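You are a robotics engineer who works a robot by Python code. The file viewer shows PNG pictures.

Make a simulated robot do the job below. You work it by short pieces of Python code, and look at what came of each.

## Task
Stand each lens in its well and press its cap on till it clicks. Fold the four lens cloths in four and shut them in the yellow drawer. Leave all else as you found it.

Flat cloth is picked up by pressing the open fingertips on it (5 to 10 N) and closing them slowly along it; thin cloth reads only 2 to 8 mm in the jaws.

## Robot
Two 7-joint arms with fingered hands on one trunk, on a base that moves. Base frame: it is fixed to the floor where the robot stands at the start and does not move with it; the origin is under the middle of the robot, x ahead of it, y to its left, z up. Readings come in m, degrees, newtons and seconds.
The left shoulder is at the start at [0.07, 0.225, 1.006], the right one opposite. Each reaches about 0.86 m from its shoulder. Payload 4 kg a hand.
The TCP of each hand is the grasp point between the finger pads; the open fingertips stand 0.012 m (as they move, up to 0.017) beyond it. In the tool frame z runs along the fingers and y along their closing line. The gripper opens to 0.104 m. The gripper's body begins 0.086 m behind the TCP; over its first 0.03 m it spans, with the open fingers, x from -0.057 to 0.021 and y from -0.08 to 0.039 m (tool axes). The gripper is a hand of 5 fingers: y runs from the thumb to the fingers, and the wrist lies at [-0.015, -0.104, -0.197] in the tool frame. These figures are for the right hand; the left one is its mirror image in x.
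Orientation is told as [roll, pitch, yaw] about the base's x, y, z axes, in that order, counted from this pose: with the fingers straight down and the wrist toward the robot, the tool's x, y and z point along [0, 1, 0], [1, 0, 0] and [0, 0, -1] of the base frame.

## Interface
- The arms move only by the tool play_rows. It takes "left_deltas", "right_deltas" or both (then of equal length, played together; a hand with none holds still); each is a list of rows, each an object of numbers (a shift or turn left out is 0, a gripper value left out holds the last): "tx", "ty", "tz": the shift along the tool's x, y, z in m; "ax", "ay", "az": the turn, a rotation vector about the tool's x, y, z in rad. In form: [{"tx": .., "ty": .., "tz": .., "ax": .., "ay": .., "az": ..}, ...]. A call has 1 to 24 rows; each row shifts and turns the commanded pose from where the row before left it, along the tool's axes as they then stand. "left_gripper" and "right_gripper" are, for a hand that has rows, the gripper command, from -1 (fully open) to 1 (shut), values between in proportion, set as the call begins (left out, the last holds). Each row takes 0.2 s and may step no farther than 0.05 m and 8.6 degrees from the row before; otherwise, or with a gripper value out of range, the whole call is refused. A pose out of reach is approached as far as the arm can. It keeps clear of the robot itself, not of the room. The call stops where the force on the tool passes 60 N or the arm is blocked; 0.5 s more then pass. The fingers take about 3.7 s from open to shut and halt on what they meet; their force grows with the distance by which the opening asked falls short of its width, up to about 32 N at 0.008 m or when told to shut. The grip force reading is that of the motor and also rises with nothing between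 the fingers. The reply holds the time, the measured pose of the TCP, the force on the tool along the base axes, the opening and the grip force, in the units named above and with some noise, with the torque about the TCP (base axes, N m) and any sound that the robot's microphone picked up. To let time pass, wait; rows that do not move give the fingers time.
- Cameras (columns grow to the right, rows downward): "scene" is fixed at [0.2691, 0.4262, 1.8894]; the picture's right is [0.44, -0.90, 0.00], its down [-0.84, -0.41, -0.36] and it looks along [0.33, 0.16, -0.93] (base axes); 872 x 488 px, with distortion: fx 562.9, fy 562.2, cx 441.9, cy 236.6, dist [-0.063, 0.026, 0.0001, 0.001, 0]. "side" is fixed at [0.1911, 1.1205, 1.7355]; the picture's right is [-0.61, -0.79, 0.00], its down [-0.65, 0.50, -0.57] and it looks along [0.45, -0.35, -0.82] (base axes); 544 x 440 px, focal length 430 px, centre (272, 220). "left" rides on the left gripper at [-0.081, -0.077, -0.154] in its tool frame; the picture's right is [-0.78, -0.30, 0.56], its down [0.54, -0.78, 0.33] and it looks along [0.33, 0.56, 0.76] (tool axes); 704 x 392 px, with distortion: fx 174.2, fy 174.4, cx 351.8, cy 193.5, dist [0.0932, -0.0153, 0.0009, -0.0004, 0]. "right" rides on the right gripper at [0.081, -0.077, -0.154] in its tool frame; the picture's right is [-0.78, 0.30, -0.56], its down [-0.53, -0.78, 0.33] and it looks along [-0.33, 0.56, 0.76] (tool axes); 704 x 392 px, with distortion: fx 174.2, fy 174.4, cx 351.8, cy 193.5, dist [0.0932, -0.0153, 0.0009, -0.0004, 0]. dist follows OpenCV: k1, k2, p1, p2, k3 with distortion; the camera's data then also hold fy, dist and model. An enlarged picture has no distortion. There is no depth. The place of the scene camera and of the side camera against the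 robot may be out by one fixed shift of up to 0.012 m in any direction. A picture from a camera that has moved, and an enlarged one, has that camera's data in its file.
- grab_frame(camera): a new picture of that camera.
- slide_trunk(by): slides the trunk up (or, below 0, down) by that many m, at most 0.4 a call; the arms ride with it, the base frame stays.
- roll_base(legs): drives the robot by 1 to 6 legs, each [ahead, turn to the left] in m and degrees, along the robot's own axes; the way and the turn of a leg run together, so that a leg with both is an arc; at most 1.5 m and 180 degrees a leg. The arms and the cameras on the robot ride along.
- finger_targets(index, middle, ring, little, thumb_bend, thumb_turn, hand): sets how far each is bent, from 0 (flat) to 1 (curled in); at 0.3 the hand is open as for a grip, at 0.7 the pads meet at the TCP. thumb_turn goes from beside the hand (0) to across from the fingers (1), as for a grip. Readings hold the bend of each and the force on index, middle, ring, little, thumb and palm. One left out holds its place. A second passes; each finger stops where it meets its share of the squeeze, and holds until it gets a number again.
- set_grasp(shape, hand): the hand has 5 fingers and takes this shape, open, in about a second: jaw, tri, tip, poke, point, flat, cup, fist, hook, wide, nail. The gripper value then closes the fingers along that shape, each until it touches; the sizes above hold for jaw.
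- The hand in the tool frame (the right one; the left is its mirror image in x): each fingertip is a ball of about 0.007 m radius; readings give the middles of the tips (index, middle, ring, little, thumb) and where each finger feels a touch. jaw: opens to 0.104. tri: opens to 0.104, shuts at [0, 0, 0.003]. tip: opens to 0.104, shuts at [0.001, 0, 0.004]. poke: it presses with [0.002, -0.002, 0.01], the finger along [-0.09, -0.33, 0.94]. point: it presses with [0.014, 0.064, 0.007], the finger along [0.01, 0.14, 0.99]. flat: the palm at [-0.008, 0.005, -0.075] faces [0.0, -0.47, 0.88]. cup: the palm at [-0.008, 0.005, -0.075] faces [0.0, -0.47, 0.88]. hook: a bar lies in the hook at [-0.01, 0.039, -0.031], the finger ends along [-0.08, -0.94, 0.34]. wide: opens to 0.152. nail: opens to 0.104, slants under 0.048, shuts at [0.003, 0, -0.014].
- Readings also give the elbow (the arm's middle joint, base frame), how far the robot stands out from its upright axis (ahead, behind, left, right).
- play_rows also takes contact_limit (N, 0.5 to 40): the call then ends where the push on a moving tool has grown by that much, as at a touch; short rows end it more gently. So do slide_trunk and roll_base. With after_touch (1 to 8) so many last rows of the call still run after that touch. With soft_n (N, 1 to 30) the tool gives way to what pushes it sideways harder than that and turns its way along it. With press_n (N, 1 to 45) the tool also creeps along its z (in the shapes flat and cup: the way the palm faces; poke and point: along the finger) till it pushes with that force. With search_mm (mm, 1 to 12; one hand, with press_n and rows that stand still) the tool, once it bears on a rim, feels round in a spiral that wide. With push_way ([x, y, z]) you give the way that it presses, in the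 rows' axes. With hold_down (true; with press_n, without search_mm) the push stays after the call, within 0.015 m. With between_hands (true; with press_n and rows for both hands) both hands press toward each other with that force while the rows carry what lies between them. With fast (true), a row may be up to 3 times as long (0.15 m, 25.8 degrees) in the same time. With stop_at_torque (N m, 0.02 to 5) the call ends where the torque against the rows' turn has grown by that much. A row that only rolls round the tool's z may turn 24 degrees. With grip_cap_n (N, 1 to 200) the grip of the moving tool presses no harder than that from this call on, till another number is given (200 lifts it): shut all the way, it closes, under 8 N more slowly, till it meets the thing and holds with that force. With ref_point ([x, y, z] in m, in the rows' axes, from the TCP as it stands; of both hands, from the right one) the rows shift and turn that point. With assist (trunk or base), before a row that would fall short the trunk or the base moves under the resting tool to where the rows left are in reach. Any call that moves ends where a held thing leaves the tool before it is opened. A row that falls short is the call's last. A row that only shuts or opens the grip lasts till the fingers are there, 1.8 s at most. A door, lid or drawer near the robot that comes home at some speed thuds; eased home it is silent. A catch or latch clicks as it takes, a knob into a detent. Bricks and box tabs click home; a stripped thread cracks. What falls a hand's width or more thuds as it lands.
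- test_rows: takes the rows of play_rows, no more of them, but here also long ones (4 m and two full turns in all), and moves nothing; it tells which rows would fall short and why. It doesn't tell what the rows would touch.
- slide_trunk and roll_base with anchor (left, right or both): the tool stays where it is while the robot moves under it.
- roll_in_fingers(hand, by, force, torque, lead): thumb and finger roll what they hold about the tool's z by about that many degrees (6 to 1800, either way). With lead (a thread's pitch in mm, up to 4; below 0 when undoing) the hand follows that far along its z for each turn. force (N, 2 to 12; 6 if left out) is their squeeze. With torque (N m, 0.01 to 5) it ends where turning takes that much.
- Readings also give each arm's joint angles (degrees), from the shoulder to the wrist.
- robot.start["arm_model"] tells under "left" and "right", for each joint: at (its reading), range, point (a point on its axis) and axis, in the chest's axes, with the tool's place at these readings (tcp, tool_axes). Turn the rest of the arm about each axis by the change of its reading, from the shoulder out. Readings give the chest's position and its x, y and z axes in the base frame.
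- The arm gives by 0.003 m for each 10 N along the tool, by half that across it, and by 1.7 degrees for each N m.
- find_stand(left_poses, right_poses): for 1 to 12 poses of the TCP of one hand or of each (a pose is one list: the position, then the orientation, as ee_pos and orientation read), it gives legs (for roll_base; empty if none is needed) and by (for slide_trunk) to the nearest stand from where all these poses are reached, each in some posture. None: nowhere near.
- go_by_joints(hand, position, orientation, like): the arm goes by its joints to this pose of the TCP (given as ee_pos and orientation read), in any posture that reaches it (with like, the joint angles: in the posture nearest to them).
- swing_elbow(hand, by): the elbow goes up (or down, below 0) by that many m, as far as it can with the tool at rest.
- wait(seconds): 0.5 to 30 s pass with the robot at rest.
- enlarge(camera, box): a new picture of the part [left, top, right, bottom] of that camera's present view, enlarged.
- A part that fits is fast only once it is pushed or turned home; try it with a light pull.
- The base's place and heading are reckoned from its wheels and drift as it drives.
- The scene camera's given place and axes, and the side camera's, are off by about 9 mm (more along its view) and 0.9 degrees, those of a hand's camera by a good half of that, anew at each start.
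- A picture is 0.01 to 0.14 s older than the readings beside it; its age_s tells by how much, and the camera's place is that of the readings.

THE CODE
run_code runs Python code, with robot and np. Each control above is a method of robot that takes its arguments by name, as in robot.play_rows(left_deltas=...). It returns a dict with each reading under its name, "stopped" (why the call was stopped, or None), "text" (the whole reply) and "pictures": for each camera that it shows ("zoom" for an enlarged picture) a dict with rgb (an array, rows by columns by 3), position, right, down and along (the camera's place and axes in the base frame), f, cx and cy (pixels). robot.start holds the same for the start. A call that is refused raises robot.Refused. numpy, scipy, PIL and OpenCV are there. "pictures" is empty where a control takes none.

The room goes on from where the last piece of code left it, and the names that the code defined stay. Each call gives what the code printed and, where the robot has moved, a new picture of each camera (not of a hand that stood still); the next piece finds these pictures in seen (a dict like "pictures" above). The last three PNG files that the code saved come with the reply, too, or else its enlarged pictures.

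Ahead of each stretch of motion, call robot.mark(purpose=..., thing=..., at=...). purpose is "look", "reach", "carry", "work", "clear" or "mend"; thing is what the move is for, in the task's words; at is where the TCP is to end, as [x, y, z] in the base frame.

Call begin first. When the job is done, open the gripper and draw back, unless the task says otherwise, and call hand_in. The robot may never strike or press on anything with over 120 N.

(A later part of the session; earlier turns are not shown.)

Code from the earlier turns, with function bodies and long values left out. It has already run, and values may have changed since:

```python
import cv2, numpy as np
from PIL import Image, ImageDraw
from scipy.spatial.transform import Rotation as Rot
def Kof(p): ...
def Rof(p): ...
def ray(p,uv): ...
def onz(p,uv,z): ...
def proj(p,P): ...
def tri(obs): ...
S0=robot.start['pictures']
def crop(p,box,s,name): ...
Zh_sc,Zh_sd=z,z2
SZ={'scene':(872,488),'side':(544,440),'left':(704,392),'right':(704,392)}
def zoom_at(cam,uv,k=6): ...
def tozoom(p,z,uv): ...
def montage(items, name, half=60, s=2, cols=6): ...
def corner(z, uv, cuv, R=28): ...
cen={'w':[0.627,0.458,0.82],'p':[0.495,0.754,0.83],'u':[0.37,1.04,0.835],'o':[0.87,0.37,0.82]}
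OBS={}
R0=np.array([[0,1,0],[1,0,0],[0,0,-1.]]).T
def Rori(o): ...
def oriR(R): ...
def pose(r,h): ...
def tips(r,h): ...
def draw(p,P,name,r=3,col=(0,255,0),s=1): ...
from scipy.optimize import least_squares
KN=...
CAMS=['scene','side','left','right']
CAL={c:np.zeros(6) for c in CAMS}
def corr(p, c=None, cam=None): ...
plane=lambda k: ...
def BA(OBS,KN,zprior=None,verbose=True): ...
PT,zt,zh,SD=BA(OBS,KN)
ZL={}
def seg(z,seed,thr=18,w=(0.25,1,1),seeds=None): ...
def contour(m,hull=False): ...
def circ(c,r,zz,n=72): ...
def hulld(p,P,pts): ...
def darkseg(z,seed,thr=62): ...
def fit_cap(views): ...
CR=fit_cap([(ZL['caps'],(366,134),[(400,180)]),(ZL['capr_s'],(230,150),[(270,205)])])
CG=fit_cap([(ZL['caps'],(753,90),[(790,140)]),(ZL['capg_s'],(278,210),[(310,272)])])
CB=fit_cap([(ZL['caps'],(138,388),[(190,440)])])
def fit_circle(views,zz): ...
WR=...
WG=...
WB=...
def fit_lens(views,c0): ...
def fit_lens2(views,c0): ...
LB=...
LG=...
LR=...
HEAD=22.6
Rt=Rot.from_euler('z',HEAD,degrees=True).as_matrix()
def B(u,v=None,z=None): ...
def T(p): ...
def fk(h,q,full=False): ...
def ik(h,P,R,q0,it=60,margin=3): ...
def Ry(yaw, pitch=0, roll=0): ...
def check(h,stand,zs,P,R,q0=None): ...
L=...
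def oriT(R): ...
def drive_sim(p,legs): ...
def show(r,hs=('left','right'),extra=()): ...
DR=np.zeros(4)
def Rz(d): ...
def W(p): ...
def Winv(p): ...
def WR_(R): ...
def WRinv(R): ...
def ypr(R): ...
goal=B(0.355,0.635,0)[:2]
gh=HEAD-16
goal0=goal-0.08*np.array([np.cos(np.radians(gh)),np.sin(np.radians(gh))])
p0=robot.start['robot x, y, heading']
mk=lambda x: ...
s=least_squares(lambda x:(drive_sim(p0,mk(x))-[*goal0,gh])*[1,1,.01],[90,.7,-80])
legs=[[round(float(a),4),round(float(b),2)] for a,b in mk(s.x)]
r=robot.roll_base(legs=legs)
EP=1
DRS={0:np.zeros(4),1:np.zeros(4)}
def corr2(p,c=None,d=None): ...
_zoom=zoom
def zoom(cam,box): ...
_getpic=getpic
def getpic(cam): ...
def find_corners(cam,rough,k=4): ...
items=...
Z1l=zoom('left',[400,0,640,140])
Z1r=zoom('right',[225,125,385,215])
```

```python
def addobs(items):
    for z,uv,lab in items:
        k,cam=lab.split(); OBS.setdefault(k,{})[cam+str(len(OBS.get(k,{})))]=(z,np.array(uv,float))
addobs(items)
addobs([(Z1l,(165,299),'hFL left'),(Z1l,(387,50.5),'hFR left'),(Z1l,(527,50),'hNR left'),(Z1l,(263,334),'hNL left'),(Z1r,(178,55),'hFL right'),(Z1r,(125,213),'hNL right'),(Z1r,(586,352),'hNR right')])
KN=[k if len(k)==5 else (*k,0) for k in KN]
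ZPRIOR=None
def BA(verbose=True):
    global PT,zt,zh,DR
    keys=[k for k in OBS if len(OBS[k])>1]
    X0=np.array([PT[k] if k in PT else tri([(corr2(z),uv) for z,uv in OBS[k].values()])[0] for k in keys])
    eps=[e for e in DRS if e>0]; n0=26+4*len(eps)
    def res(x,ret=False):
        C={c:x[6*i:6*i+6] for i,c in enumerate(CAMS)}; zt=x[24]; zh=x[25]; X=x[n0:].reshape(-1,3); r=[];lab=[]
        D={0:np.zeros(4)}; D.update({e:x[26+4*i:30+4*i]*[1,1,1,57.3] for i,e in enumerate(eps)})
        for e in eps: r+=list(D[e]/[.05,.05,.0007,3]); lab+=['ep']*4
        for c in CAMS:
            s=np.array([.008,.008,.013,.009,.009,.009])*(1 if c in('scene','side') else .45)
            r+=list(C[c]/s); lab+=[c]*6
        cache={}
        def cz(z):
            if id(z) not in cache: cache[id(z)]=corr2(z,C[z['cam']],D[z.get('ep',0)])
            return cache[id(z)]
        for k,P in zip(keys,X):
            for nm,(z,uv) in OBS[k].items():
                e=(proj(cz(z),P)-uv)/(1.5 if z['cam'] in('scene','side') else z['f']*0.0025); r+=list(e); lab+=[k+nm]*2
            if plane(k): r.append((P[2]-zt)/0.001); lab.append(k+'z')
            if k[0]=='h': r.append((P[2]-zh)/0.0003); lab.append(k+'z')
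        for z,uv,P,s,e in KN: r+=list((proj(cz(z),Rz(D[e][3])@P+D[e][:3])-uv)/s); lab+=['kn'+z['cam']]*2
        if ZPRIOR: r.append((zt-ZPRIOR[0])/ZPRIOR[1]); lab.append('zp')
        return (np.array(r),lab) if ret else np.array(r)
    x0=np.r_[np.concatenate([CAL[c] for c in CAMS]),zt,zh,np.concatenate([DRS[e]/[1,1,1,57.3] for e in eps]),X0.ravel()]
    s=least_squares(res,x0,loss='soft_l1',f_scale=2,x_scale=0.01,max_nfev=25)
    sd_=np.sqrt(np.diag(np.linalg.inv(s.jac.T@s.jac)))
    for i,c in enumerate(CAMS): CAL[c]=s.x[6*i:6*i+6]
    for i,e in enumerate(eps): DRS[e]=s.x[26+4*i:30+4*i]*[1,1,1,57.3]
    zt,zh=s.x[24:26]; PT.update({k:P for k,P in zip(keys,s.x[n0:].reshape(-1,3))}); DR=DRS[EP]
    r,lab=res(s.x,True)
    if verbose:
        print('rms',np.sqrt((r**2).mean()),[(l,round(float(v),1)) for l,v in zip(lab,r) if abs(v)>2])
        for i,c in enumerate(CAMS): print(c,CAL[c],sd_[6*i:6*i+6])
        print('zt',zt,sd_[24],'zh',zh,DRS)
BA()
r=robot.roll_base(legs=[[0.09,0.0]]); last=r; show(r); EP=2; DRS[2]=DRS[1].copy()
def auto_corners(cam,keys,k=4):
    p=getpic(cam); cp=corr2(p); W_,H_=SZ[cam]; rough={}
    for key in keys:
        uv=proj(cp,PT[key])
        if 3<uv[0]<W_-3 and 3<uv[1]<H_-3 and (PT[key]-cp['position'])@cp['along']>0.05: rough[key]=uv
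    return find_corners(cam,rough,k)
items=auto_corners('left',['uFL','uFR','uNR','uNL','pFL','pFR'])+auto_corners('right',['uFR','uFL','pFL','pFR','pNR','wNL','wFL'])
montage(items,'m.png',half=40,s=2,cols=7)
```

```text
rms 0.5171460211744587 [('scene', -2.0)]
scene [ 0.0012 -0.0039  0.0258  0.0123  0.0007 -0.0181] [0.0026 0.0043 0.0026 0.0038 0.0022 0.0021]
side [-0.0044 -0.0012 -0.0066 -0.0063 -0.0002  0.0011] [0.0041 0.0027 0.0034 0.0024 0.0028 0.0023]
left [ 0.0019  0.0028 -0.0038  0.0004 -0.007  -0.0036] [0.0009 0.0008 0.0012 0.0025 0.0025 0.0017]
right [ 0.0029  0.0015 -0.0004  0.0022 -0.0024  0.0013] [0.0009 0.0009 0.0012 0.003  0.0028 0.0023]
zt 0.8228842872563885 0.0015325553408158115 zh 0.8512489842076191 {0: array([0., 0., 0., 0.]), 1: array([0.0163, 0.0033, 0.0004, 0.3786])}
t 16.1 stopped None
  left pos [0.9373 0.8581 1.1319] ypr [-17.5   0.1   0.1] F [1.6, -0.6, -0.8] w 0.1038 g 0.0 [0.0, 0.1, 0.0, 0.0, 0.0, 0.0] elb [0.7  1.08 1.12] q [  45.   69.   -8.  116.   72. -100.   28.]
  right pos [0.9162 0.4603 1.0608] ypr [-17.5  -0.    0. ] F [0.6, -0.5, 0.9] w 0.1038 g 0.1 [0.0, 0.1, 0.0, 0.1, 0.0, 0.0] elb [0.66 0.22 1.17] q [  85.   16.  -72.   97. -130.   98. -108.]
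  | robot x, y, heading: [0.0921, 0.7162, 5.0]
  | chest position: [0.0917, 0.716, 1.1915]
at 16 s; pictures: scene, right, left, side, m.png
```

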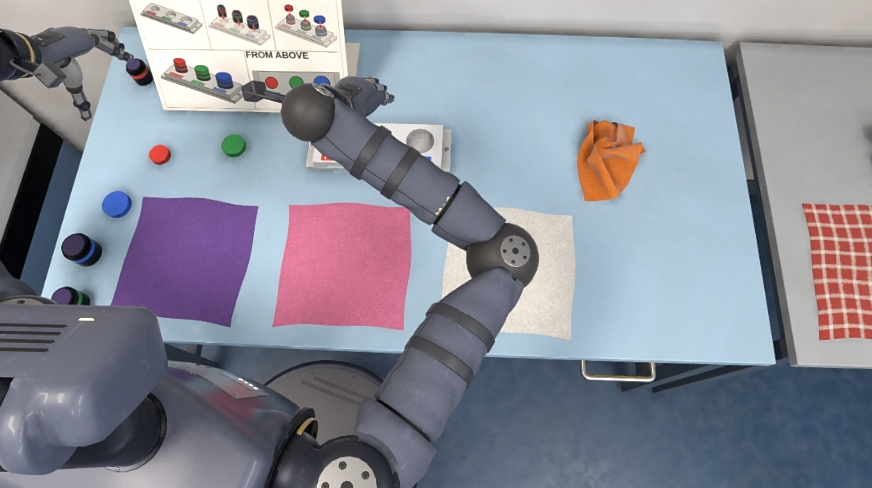

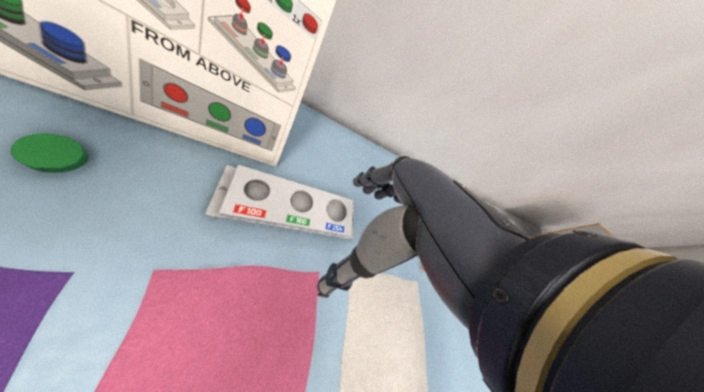

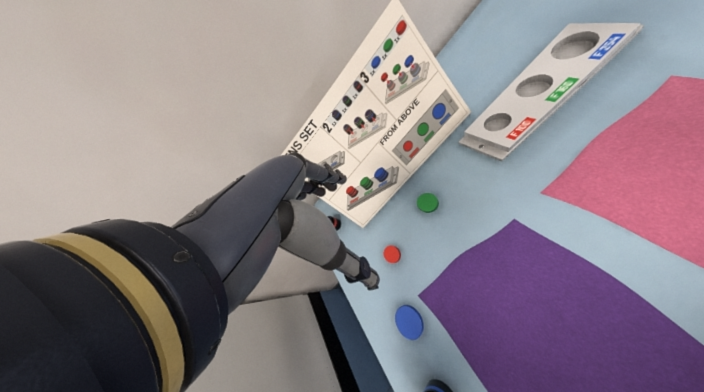

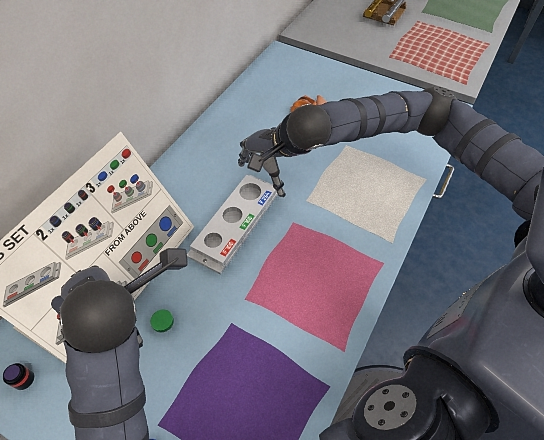

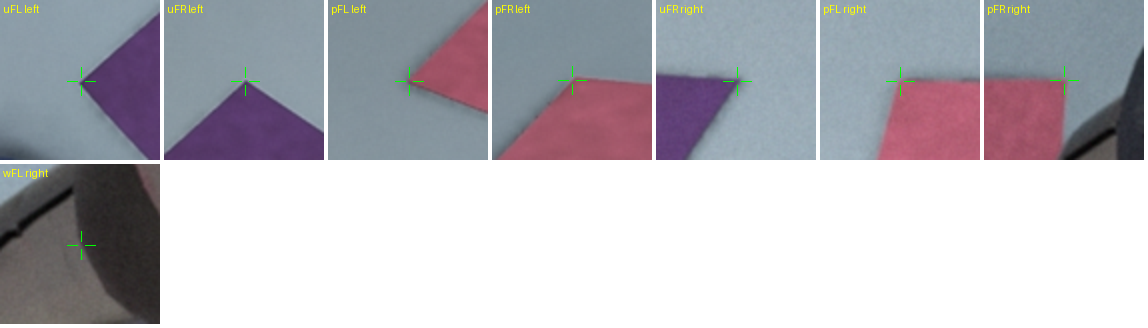

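```python
addobs(items[:7])
Z2l=zoom('left',[440,10,680,170]); Z2r=zoom('right',[195,155,365,250])
M=Image.new('RGB',(1408,392));M.paste(Image.fromarray(Z2l['rgb']),(0,0));M.paste(Image.fromarray(Z2r['rgb']),(704,0));M.save('a.png')
BA()
def tipsW(r,h): return tips(r,h)@Rz(DR[3]).T+DR[:3]
items=[]
for cam,h,i in (('scene','left',4),('scene','left',0),('scene','right',0),('side','right',4),('side','right',0)):
    P=tipsW(last,h)[i]; z=zoom_at(cam,proj(corr(S0[cam]),P)); items.append((z,proj(corr(z),P),f'{cam} {h} {i}'))
montage(items,'m.png',half=60,s=2,cols=7)
```

```text
rms 0.5003540326071949 [('scene', -2.0)]
scene [ 0.001  -0.0043  0.0259  0.0127  0.0005 -0.0181] [0.0026 0.0043 0.0024 0.0038 0.0022 0.0021]
side [-0.0042 -0.0011 -0.0062 -0.0064 -0.0002  0.0011] [0.0041 0.0027 0.0032 0.0023 0.0028 0.0023]
left [ 0.002   0.0028 -0.0039  0.0004 -0.0069 -0.0037] [0.0008 0.0008 0.0012 0.0025 0.0024 0.0017]
right [ 0.0028  0.0015 -0.0002  0.0021 -0.0026  0.0013] [0.0009 0.0008 0.0011 0.0028 0.0027 0.0022]
zt 0.8229975983716971 0.0015192201363051576 zh 0.8513211811916552 {0: array([0., 0., 0., 0.]), 1: array([0.0162, 0.0032, 0.0004, 0.3757]), 2: array([ 0.018 ,  0.0031, -0.    ,  0.3384])}
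at 16 s; pictures: a.png, m.png
```

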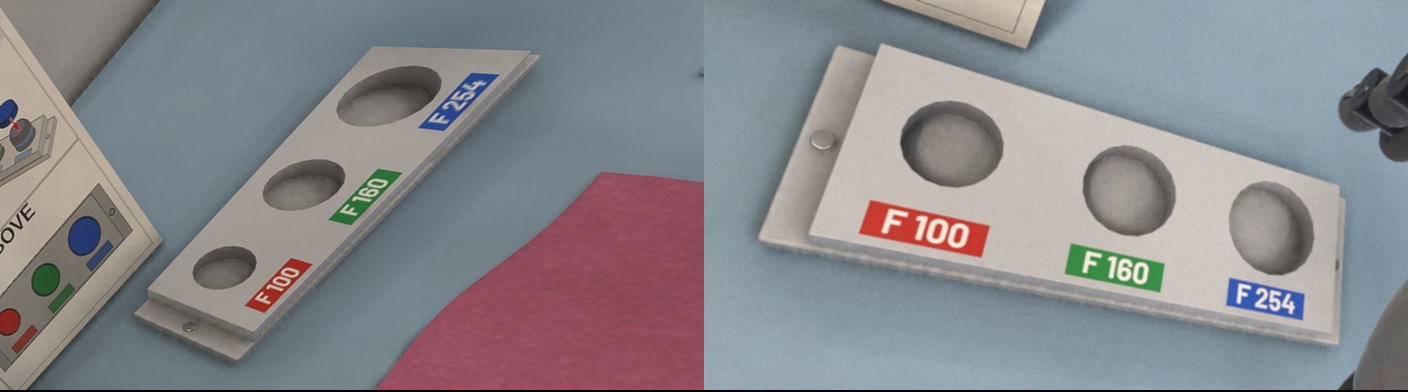

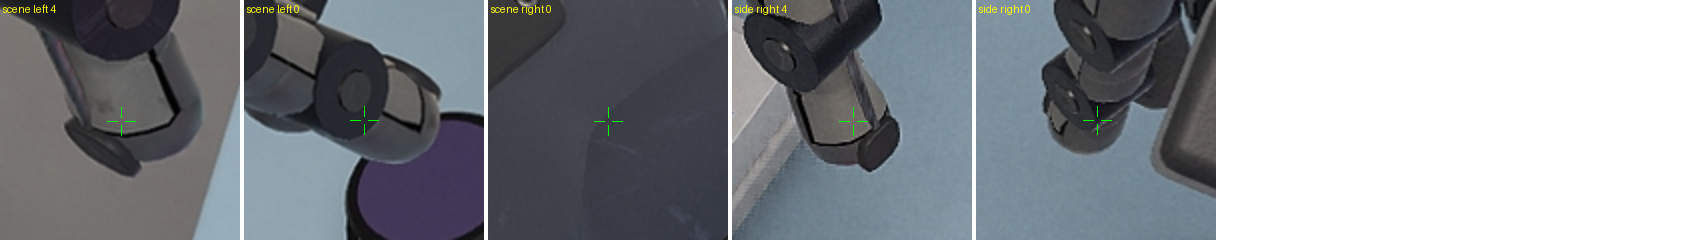

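```python
addobs([(Z2l,(148,291),'hFL left'),(Z2l,(372,46),'hFR left'),(Z2l,(530,51),'hNR left'),(Z2l,(253,334),'hNL left'),(Z2r,(177,43),'hFL right'),(Z2r,(105,235),'hNL right'),(Z2r,(629,333),'hNR right'),(Z2r,(635,186),'hFR right')])
for (z,uv,_),d,h,i in zip([items[k] for k in (0,1,3,4)],[(8.5,-4.5),(14,-1),(-5,2),(-7,0)],['left','left','right','right'],[4,0,4,0]):
    KN.append((z,uv+d,tips(last,h)[i],5,2))
BA()
corr_=corr
ZT_=zt-0.0013
def refit():
    global LB,LG,LR,CR,CG,CB,WR,WG,WB
    LB=fit_lens2([(ZL['gb'],(338,95),[(275,110),(368,33),(410,46),(472,81),(491,120),(470,172),(410,204),(375,199),(300,164)])],LB)
    LG=fit_lens2([(ZL['gb'],(275,365),[(218,380),(305,306),(347,317),(410,347),(426,381),(405,432),(350,459),(310,452),(243,424)])],LG)
    LR=fit_lens2([(ZL['r'],(385,205),[(341,218),(395,171),(447,190),(445,333),(410,319),(350,252),(490,315)]),(ZL['r_s'],(70,226),[(16,255),(104,170),(140,182),(206,250),(125,331),(35,293),(180,305)])],LR)
    CR=fit_cap([(ZL['caps'],(366,134),[(400,180)]),(ZL['capr_s'],(230,150),[(270,205)])])
    CG=fit_cap([(ZL['caps'],(753,90),[(790,140)]),(ZL['capg_s'],(278,210),[(310,272)])])
    CB=fit_cap([(ZL['caps'],(138,388),[(190,440)])])
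    WR=fit_circle([(Zh_sc,[(172,190),(274.5,187),(225,144),(221,234.5)]),(Zh_sd,[(154,288),(223.5,287),(188,258),(189,317)])],zh)
    WG=fit_circle([(Zh_sc,[(367,196),(486.5,195),(428,143),(425,248)]),(Zh_sd,[(224,191),(301,191),(262,160),(262,223)])],zh)
    WB=fit_circle([(Zh_sc,[(563.5,203),(699,202),(632,142),(630,261)]),(Zh_sd,[(289,102),(372.5,102),(331,70),(331,134)])],zh)
refit()
for n in 'LB LG LR CB CG CR WB WG WR'.split(): print(n,T(globals()[n][:2]),globals()[n][2:])
from scipy.interpolate import CubicSpline, PchipInterpolator
def cur(h,r=None):
    p,R=pose(r or last,h); return W(p),WR_(R)
def path(h,wps,n=None,step=0.045,ang=7.5,start=None,ease=True):
    # wps: list of (pos, R or None) in table axes; a smooth path through them, sampled into poses
    p0,Rs=start or cur(h); P=[p0];RR=[Rs]
    for p,R in wps: P.append(np.array(p,float)); RR.append(RR[-1] if R is None else R)
    P=np.array(P); rv=np.array([Rot.from_matrix(R@RR[-1].T).as_rotvec() for R in RR])
    d=np.maximum(np.linalg.norm(np.diff(P,axis=0),axis=1)/step,np.degrees(np.linalg.norm(np.diff(rv,axis=0),axis=1))/ang)+1e-6
    s=np.r_[0,np.cumsum(d)]; f=PchipInterpolator(s,np.c_[P,rv],axis=0)
    ss=np.linspace(0,s[-1],400); Y=f(ss)
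    dd=np.maximum(np.linalg.norm(np.diff(Y[:,:3],axis=0),axis=1)/step,np.degrees(np.linalg.norm(np.diff(Y[:,3:],axis=0),axis=1))/ang)+1e-9
    L=np.r_[0,np.cumsum(dd)]
    if n is None: n=max(1,int(np.ceil(L[-1]+(1 if ease and L[-1]>1.5 else 0))))
    w=np.ones(n)
    if ease and n>=3: w[0]=w[-1]=0.5
    t=np.cumsum(w)/w.sum()*L[-1]; Y=f(np.interp(t,L,ss))
    return [(y[:3],Rot.from_rotvec(y[3:]).as_matrix()@RR[-1]) for y in Y]
def torows(h,poses,start=None):
    p,R=start or cur(h); rows=[]
    for q,S in poses:
        t=R.T@(q-p); a=Rot.from_matrix(R.T@S).as_rotvec()
        rows.append(dict(zip(('tx','ty','tz','ax','ay','az'),[round(float(x),5) for x in (*t,*a)]))); p,R=q,S
    return rows
def plan(left=None,right=None,n=None,hold=0,**kw):
    H={h:w for h,w in(('left',left),('right',right)) if w is not None}
    if n is None: n=max(len(path(h,w,**kw)) for h,w in H.items())
    return {h+'_deltas':torows(h,path(h,w,n=n,**kw))+[{'tx':0.0}]*hold for h,w in H.items()}
def test(**kw):
    a=plan(**kw); print({k:len(v) for k,v in a.items()},robot.test_rows(**a)['text'])
def play(quiet=False,**a):
    global last
    last=robot.play_rows(**a)
    if not quiet: show(last,[h for h in('left','right') if h+'_deltas' in a])
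    return last
def go(left=None,right=None,n=None,hold=0,step=0.045,ang=7.5,ease=True,quiet=False,**kw):
    a=plan(left,right,n,hold,step=step,ang=ang,ease=ease)
    N=len(next(iter(a.values())))
    for i in range(0,N,24):
        r=play(quiet=quiet,**{k:v[i:i+24] for k,v in a.items()},**kw)
        if r['stopped']: break
    return r
def mark(purpose,thing,at): robot.mark(purpose=purpose,thing=thing,at=[round(float(x),4) for x in Winv(np.array(at,float))])
def gv(w): return float(np.clip(1-2*w/0.104,-1,1))
lb=np.r_[T(LB[:2]),0]
test(left=[(lb+[0.02,-0.01,0.98],Ry(0)),(lb+[0,0,0.92],Ry(0))],right=[((0.80,0.17,1.0),Ry(0))])
```

```text
rms 0.5314806236607169 [('knleft', -2.4), ('knright', -2.1)]
scene [-0.0002 -0.0017  0.0239  0.0103  0.0001 -0.0173] [0.0025 0.0034 0.0022 0.0031 0.0021 0.0021]
side [-0.0023 -0.0005 -0.0086 -0.0067  0.0018  0.001 ] [0.0039 0.0027 0.0028 0.0023 0.0026 0.0022]
left [ 0.0017  0.0028 -0.0052  0.0011 -0.0068 -0.0042] [0.0008 0.0008 0.0011 0.0023 0.0022 0.0016]
right [ 0.0028  0.0015 -0.0012  0.0031 -0.0024  0.002 ] [0.0009 0.0008 0.001  0.0028 0.0025 0.002 ]
zt 0.8234655568516698 0.0014646683583049607 zh 0.8521685552707784 {0: array([0., 0., 0., 0.]), 1: array([0.0169, 0.0038, 0.0006, 0.4046]), 2: array([ 0.0187,  0.0039, -0.0002,  0.3621])}
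[0.3012 1.236  0.0501 0.0216 0.0285 0.0413 0.0236] rms 0.36575174470711275
[0.2065 1.1899 0.0505 0.018  0.0247 0.041  0.0204] rms 0.3974548053774209
[0.6988 1.3815 0.0523 0.0147 0.0209 0.0448 0.0166] rms 0.6672847217241212
[0.5484 1.227  0.0209 0.0136] 0.7417042080228811
[0.633  1.092  0.0246 0.0142] 0.6150681838692605
[0.414  1.243  0.028  0.0131] 0.354592177611353
[0.7281 0.8901 0.0223] 0.00047161733066143977
[0.7618 0.8092 0.0258] 0.0003875872327875167
[0.7959 0.7279 0.029 ] 0.0005967199171513053
LB [0.7531 1.0253] [0.0501 0.0216 0.0285 0.0413 0.0236]
LG [0.6479 1.0191] [0.0505 0.018  0.0247 0.041  0.0204]
LR [1.176  1.0069] [0.0523 0.0147 0.0209 0.0448 0.0166]
CB [0.8599 0.9884] [0.028  0.0131]
CG [1.0041 0.7648] [0.0246 0.0142]
CR [0.9778 0.922 ] [0.0209 0.0136]
WB [1.0145 0.3662] [0.029]
WG [1.0143 0.4543] [0.0258]
WR [1.0142 0.542 ] [0.0223]
{'left_deltas': 9, 'right_deltas': 9} every row is in reach
left fingertips at the last pose, as now bent (base frame): [[0.347, 1.247, 0.917], [0.341, 1.263, 0.916], [0.336, 1.279, 0.92], [0.327, 1.291, 0.939], [0.236, 1.208, 0.918]]
right fingertips at the last pose, as now bent (base frame): [[0.71, 0.484, 0.997], [0.717, 0.468, 0.996], [0.724, 0.453, 1.0], [0.728, 0.438, 1.019], [0.604, 0.434, 0.998]]
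at 16 s; pictures: scene, side
```

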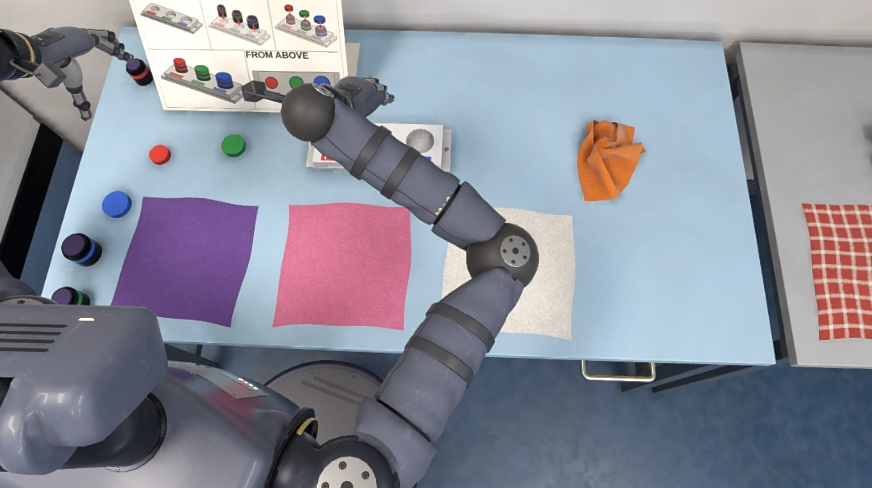

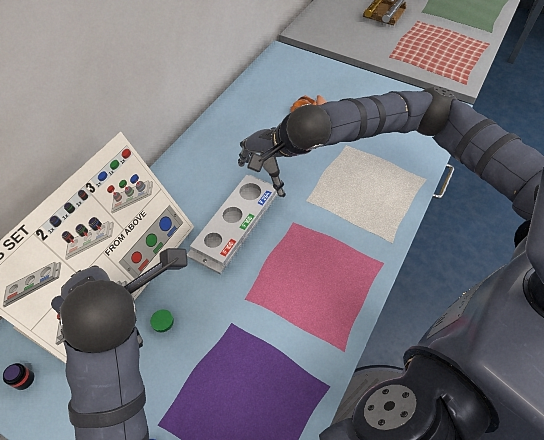

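```python
p=corr(Zh_sc)
for W_,uv in ((WG,(428,165)),(WB,(632,164)),(WR,(225,165))):
    s=least_squares(lambda z:np.linalg.norm(onz(p,uv,z[0])[:2]-W_[:2])-W_[2],[0.835]); print('well floor',s.x)
mark('reach','blue lens',lb+[0,0,0.846])
last=robot.set_grasp(shape='tri',hand='left'); print(last['left_fingertips'],last['left_bend'])
a=plan(left=[(lb+[0.03,-0.02,0.99],Ry(0)),(lb+[0,0,0.91],Ry(0))],right=[((0.87,0.16,0.96),Ry(40))])
t=robot.test_rows(**a)['text']; print(t)
if t.startswith('every'):
    play(**a,left_gripper=gv(0.078)); print(last['left_fingertips'])
```

```text
well floor [0.8347]
well floor [0.8351]
well floor [0.8357]
[[-0.0088, 0.0581, 0.0028], [0.0092, 0.0591, 0.004], [0.0256, -0.007, -0.0498], [0.0372, -0.0078, -0.0549], [0.0001, -0.0597, 0.0019]] [0.31, 0.3, 0.92, 0.92, 0.3, 0.97]
right hand would fall short: row 6, 7, 8, 9 (row 6: joint 7 at its end (1 is at the shoulder); short by 0.007 m and 1.0 degrees; another posture of the arm reaches the last pose; with assist the robot looks for a place from which the rows are in reach)
left fingertips at the last pose, as now bent (base frame): [[0.347, 1.244, 0.908], [0.341, 1.261, 0.907], [0.274, 1.251, 0.961], [0.268, 1.261, 0.966], [0.236, 1.208, 0.909]]
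right fingertips at the last pose, as now bent (base frame): [[0.747, 0.527, 0.958], [0.763, 0.52, 0.957], [0.778, 0.512, 0.961], [0.79, 0.504, 0.98], [0.698, 0.421, 0.959]]
at 17 s; pictures: scene, side
```

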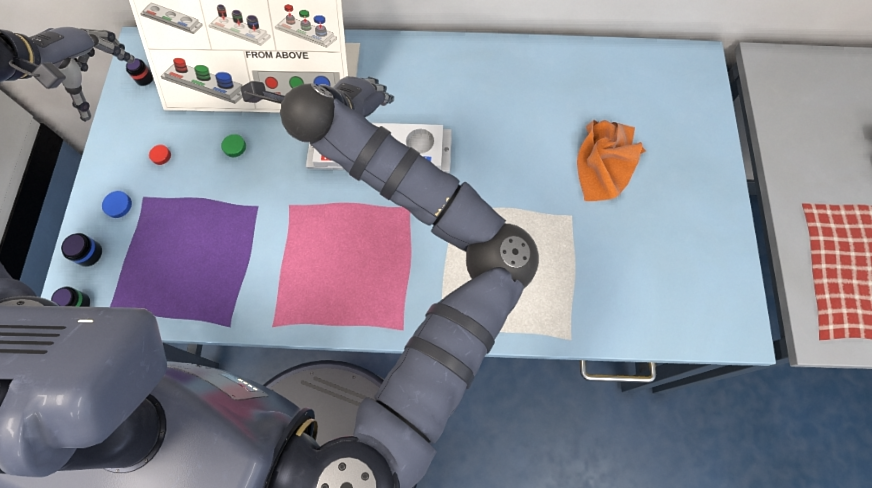

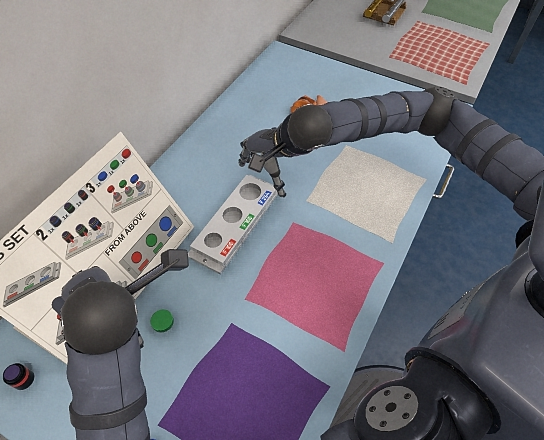

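```python
def chest(r=None):
    r=r or last; return W(r['chest position']),WR_(np.array(r['chest axes']).T)
def ikW(h,P,R,q0=None):
    c,Rc=chest(); q,e,a=ik(h,Rc.T@(np.array(P)-c),Rc.T@R,last[h+'_joint angles'] if q0 is None else q0)
    return q,e,a,Rc@fk(h,q,True)[2][3]+c
def fkW(h,q):
    c,Rc=chest(); p,R,pts,_=fk(h,q,True); return Rc@p+c,Rc@R,pts@Rc.T+c
print(chest())
q,e,a,el=ikW('right',(0.87,0.16,0.98),Ry(40),[45,69,-8,80,72,-70,0]); print(q,e,a,el)
q0=np.array(last['right_joint angles'])
for s in np.linspace(0,1,9):
    p,R,pts=fkW('right',q0+(q-q0)*s); print(p,p+R@[0.081,-0.077,-0.154],pts[3])
```

```text
(array([0.3764, 0.624 , 1.1913]), array([[ 0.9535,  0.3016,  0.0006],
       [-0.3016,  0.9535,  0.0001],
       [-0.0005, -0.0002,  1.    ]]))
[ 62.1465  49.1548 -46.2747  77.5424  90.0724 -77.2001 -38.6909] 1.1443916996305594e-16 2.039823965395707e-14 [0.4999 0.0967 1.0975]
[0.9198 0.4594 1.0591] [0.8709 0.5599 1.2131] [0.6604 0.2229 1.167 ]
[0.895  0.5443 1.0685] [0.8812 0.528  1.2576] [0.6461 0.2026 1.1532]
[0.8941 0.5846 1.1607] [0.912  0.4508 1.2948] [0.6297 0.1835 1.1403]
[0.9417 0.533  1.274 ] [0.9457 0.3433 1.2873] [0.6115 0.1656 1.1288]
[1.0148 0.3961 1.3249] [0.9552 0.2436 1.2281] [0.5916 0.149  1.1187]
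[1.0632 0.2368 1.2719] [0.9275 0.1859 1.1486] [0.5702 0.1338 1.1104]
[1.0504 0.1314 1.1462] [0.8725 0.1746 1.0943] [0.5476 0.12   1.1039]
[0.977  0.1152 1.0263] [0.8114 0.1821 1.0919] [0.5241 0.1076 1.0996]
[0.87   0.1599 0.98  ] [0.759  0.1725 1.134 ] [0.4999 0.0967 1.0975]
at 17 s; pictures: none, as the robot has not moved
```

```python
def gbj(h,P,R,like=None):
    global last
    kw={} if like is None else {'like':[float(x) for x in like]}
    last=robot.go_by_joints(hand=h,position=[float(x) for x in Winv(np.array(P,float))],orientation=[float(x) for x in oriR(WRinv(R))],**kw); show(last,[h]); return last
mark('clear','wells',(0.87,0.16,0.98))
try:
    gbj('right',(0.87,0.16,0.98),Ry(40),q)
    mark('reach','blue lens',lb+[0,0,0.862])
    go(left=[(lb+[0.03,-0.02,0.99],Ry(0)),(lb+[0,0,0.91],Ry(0))],left_gripper=gv(0.078)); print(last['left_fingertips'])
except robot.Refused as ex: print('refused',ex)
```

```text
t 22.8 stopped None
  right pos [0.8695 0.1599 0.9799] ypr [40.1  0.2 -0.2] F [1.8, -0.2, 0.1] w 0.1038 g 0.1 [0.0, 0.0, 0.0, 0.0, 0.0, 0.1] elb [0.5  0.1  1.09] q [ 61.  49. -45.  78.  89. -78. -39.]
  | robot x, y, heading: [0.092, 0.7162, 5.0]
  | chest position: [0.093, 0.7158, 1.1918]
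t 25.3 stopped None
  left pos [0.7531 1.0253 0.9098] ypr [0.2 0.1 0.1] F [0.7, -1.7, -3.0] w 0.0794 g 0.2 [0.1, 0.1, 0.0, 0.0, 0.0, 0.0] elb [0.38 1.   0.95] q [-38.  22.  66. 137.  56. -85.  -3.]
  | left joints allow a turn about the tool's z of: [200.0, -30.0]
  | robot x, y, heading: [0.0919, 0.7162, 5.0]
  | chest position: [0.0932, 0.716, 1.1914]
[[-0.0093, 0.046, 0.0045], [0.0088, 0.0451, 0.0046], [0.0256, -0.0068, -0.0549], [0.0357, -0.0097, -0.062], [-0.0003, -0.0456, 0.0035]]
at 25 s; pictures: scene, right, left, side
```

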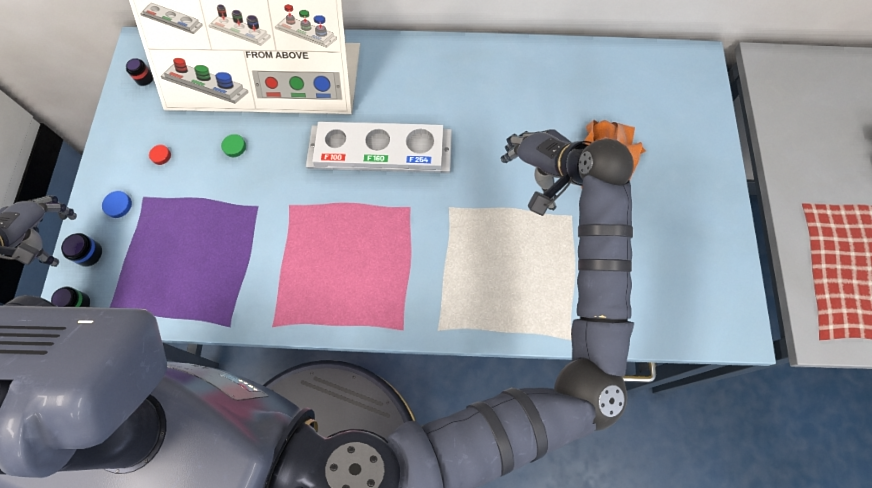

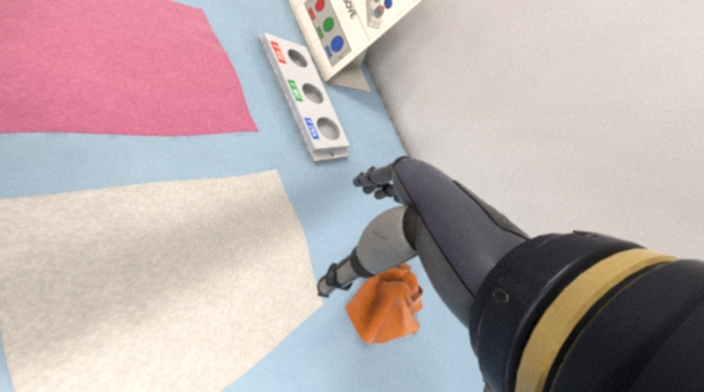

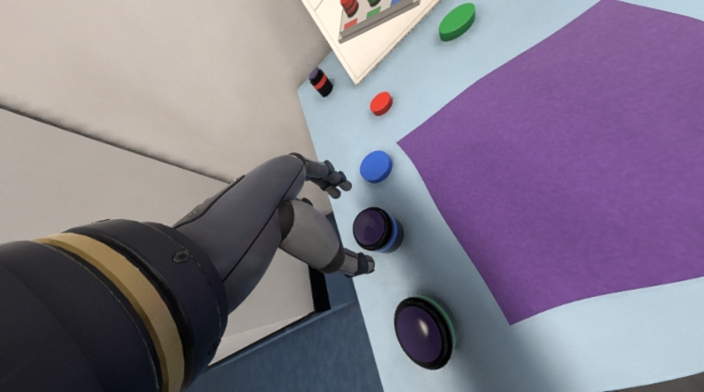

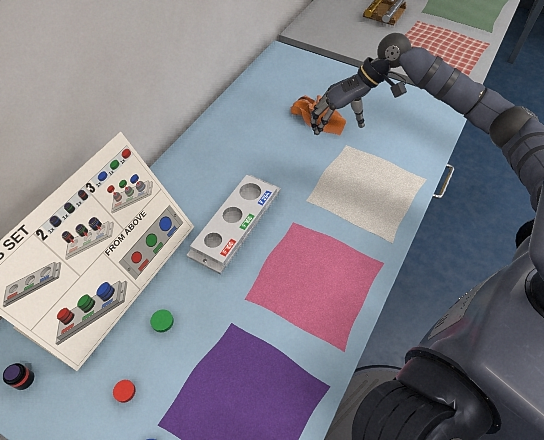

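```python
def overlay(z,curves,name,pts=None,s=1):
    p=corr2(z); im=Image.fromarray(z['rgb'])
    if s!=1: im=im.resize((im.width*s,im.height*s),Image.BICUBIC)
    d=ImageDraw.Draw(im)
    for C in curves:
        for q in (proj(p,C)+.5)*s: d.point([q[0],q[1]],fill=(255,255,0)); d.point([q[0]+1,q[1]],fill=(255,255,0))
    if pts is not None:
        for q in (np.atleast_2d(proj(p,pts))+.5)*s: d.ellipse([q[0]-3,q[1]-3,q[0]+3,q[1]+3],outline=(0,255,0))
    if name: im.save(name)
    return im
def lensc(L,z0=None,c=None):
    z0=ZT_ if z0 is None else z0; c=L[:2] if c is None else c
    return [circ(c,L[3],z0+L[2]),circ(c,L[4],z0),circ(c,L[4],z0+L[5])]
def capc(C,z0=None,c=None):
    z0=ZT_ if z0 is None else z0; c=C[:2] if c is None else c
    return [circ(c,C[2],z0),circ(c,C[2],z0+C[3])]
za=zoom('left',[270,140,510,275]); overlay(za,lensc(LB)+capc(CB),'a.png',tipsW(last,'left')[[0,1,4]],s=2)
zb=zoom('left',[330,280,530,392]); overlay(zb,lensc(LG),'b.png')
items=auto_corners('left',['uFL','uFR','uNL'])+auto_corners('right',['pFL','pFR','wFL'])
montage(items,'m.png',half=40,s=2,cols=7)
```

```text
at 25 s; pictures: a.png, b.png, m.png
```

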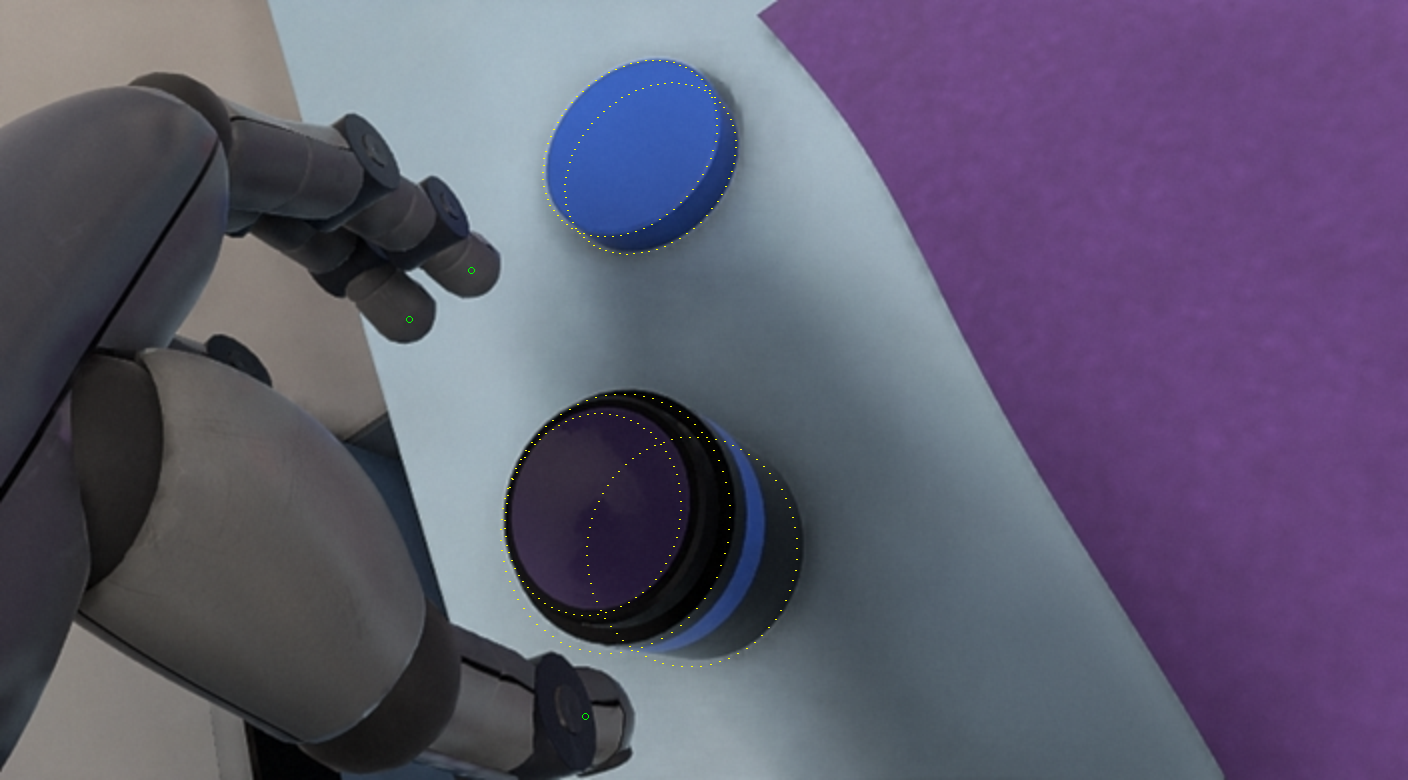

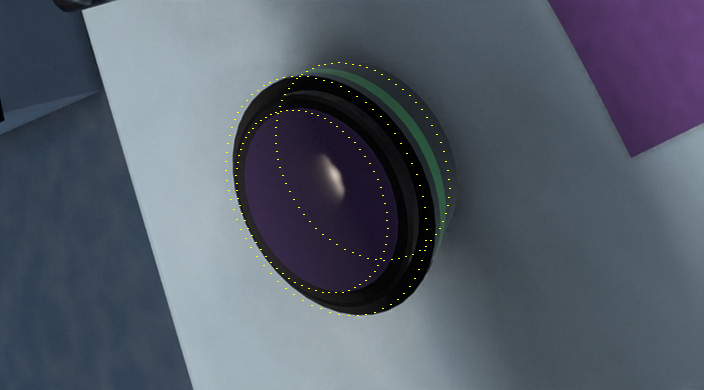

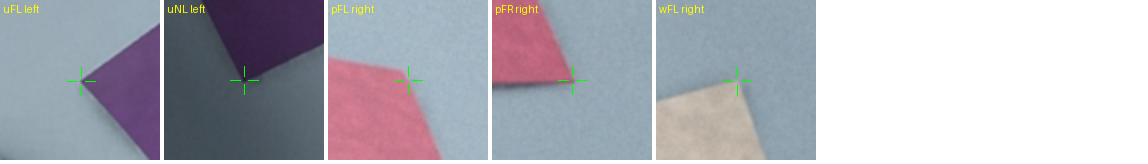

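```python
addobs([items[i] for i in (0,1,3)])
def centre_uv(z,pts,zz):
    p=corr2(z); P=onz(p,pts,zz)[:,:2]
    s=least_squares(lambda x:np.linalg.norm(P-x[:2],axis=1)-x[2],np.r_[P.mean(0),0.02],loss='soft_l1',f_scale=0.0003)
    return proj(p,[s.x[0],s.x[1],zz]),s.x
gB=np.array([(511,510),(690,505),(605,408),(596,611),(540,440),(667,440),(665,578),(535,582)])/2.
gG=np.array([(245,165),(398,235),(295,110),(350,293),(275,245),(365,150)],float)
ov=[overlay(za,[],None,s=2)]
uvB,x=centre_uv(za,gB,ZT_+0.05); print(T(x[:2]),x[2]); uvG,x=centre_uv(zb,gG,ZT_+0.05); print(T(x[:2]),x[2])
OBS['lB']={'sc':(ZL['gb'],centre_uv(ZL['gb'],contour(seg(ZL['gb'],(338,95),14)),ZT_+.05)[0]),'l':(za,uvB)}
OBS['lG']={'sc':(ZL['gb'],centre_uv(ZL['gb'],contour(seg(ZL['gb'],(275,365),14)),ZT_+.05)[0]),'l':(zb,uvG)}
TLc=tips(last,'left')
KN+= [(za,(469/2,266/2),TLc[0],2,2),(za,(405/2,312/2),TLc[1],2,2)]
BA(); ZT_=zt-0.0013; refit()
print(T(PT['lB']),T(PT['lG']))
for n in 'LB LG LR CB CG CR WB WG WR'.split(): print(n,T(globals()[n][:2]),globals()[n][2:])
print(cur('left')[0])
overlay(za,lensc(LB)+capc(CB),'a.png',tipsW(last,'left')[[0,1,4]],s=2)
```

```text
[0.7529 1.0232] 0.021705050281526982
[0.6472 1.0169] 0.01789944964265855
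rms 0.5515148779387588 [('knleft', -2.6)]
scene [-0.002   0.0001  0.0235  0.0087 -0.0009 -0.0156] [0.0022 0.0031 0.0015 0.0028 0.0018 0.0019]
side [-0.0014  0.0022 -0.0093 -0.0084  0.0029  0.0018] [0.0032 0.0025 0.0017 0.0021 0.0025 0.0021]
left [ 0.0023  0.0035 -0.005   0.0003 -0.005  -0.002 ] [0.0006 0.0006 0.001  0.0018 0.0018 0.0012]
right [ 0.0026  0.0018 -0.0008 -0.0002 -0.0034  0.0024] [0.0009 0.0008 0.0009 0.0022 0.0025 0.0017]
zt 0.8227508892536203 0.0009684786816636615 zh 0.8519145342929283 {0: array([0., 0., 0., 0.]), 1: array([0.015 , 0.0044, 0.0006, 0.3967]), 2: array([0.0167, 0.0048, 0.    , 0.3453])}
[0.2999 1.2359 0.0501 0.0216 0.0285 0.0414 0.0236] rms 0.3825649890746929
[0.2053 1.1896 0.0505 0.018  0.0247 0.0411 0.0203] rms 0.4029883116823169
[0.6975 1.3826 0.0523 0.0147 0.0208 0.0448 0.0166] rms 0.6540741110443542
[0.5473 1.2278 0.0209 0.0134] 0.6810752426093125
[0.6322 1.0928 0.0246 0.0143] 0.6195645381122794
[0.4128 1.2433 0.028  0.0131] 0.3586888005894151
[0.7274 0.891  0.0223] 0.0004407220155157668
[0.7614 0.8101 0.0258] 0.0004291860574177457
[0.7956 0.7288 0.029 ] 0.00065582104175416
[0.7509 1.0241 0.8737] [0.6461 1.0171 0.875 ]
LB [0.7519 1.0258] [0.0501 0.0216 0.0285 0.0414 0.0236]
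LG [0.6467 1.0193] [0.0505 0.018  0.0247 0.0411 0.0203]
LR [1.1753 1.0084] [0.0523 0.0147 0.0208 0.0448 0.0166]
CB [0.8589 0.9892] [0.028  0.0131]
CG [1.0036 0.766 ] [0.0246 0.0143]
CR [0.9771 0.9232] [0.0209 0.0134]
WB [1.0146 0.3671] [0.029]
WG [1.0142 0.4553] [0.0258]
WR [1.014 0.543] [0.0223]
[0.7518 1.0266 0.91  ]
at 25 s; pictures: a.png
```

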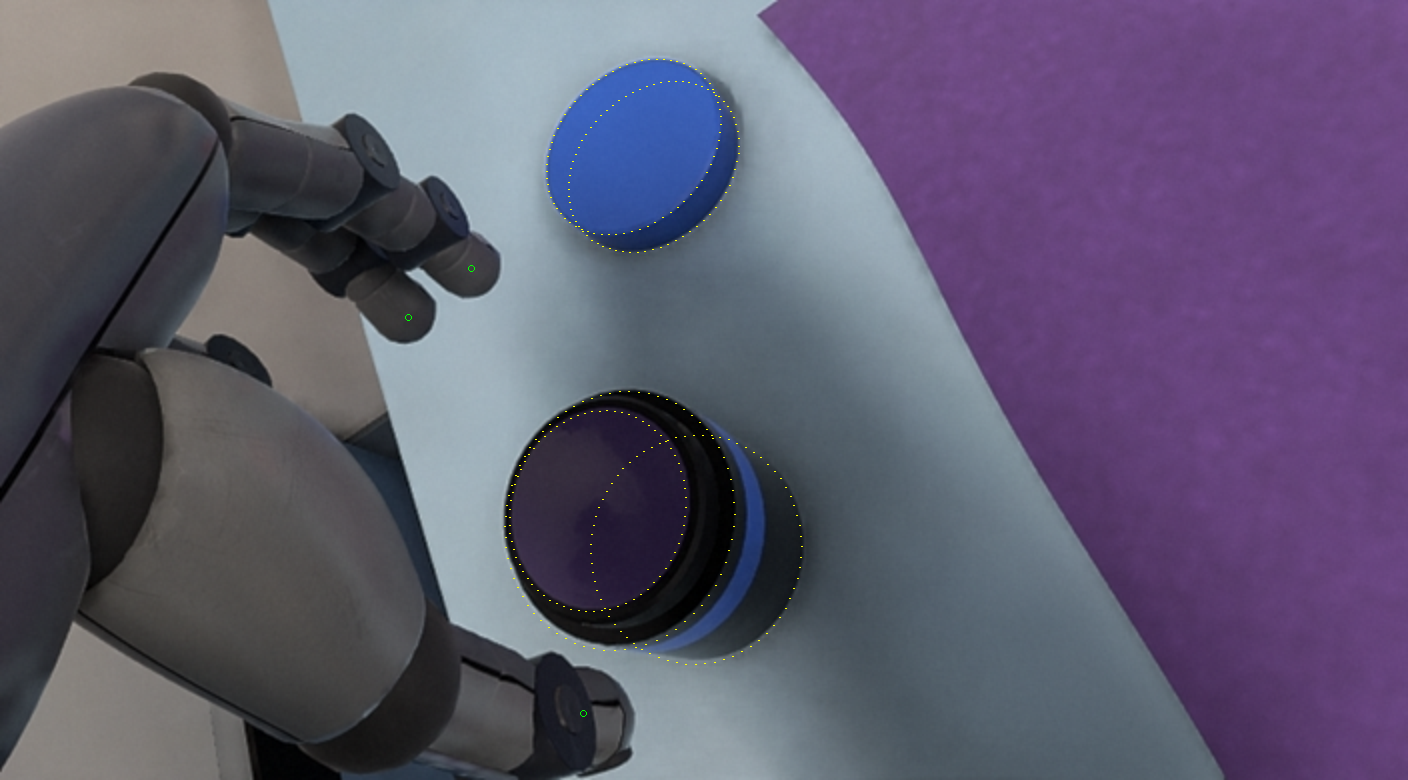

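```python
lb=np.array([0.7518,1.025,0])
mark('reach','blue lens',lb+[0,0,0.8605])
go(left=[(lb+[0,0,0.8605],Ry(0))],step=0.02)
play(left_deltas=[{'tx':0.0}],left_gripper=1,grip_cap_n=18); print(last['left_fingertips'])
za=zoom('left',[270,140,470,290]); overlay(za,lensc(LB),'a.png',tipsW(last,'left')[[0,1,4]],s=2)
```

```text
t 26.5 stopped None
  left pos [0.7519 1.0249 0.8606] ypr [0.1 0.1 0.1] F [-0.3, -1.7, -0.3] w 0.0794 g 0.0 [0.1, 0.1, 0.1, 0.0, 0.0, 0.1] elb [0.37 0.98 0.94] q [-38.  16.  59. 133.  51. -78.  -8.]
  | left joints allow a turn about the tool's z of: [210.0, -280.0]
  | robot x, y, heading: [0.092, 0.7162, 5.0]
  | chest position: [0.093, 0.7159, 1.1914]
t 28.8 stopped None
  left pos [0.7521 1.0247 0.8605] ypr [0.1 0.1 0.1] F [0.2, -1.5, -0.2] w 0.0468 g 18.0 [9.5, 7.9, 0.1, 0.0, 17.1, 0.0] elb [0.36 0.98 0.94] q [-38.  16.  59. 133.  51. -78.  -8.]
  | left joints allow a turn about the tool's z of: [210.0, -280.0]
  | robot x, y, heading: [0.092, 0.7162, 5.0]
  | chest position: [0.0932, 0.716, 1.1914]
[[-0.0096, 0.0279, 0.0041], [0.0086, 0.0282, 0.0039], [0.0251, -0.0073, -0.0614], [0.0356, -0.0073, -0.0671], [-0.0003, -0.0347, 0.003]]
at 29 s; pictures: scene, left, side, a.png
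```

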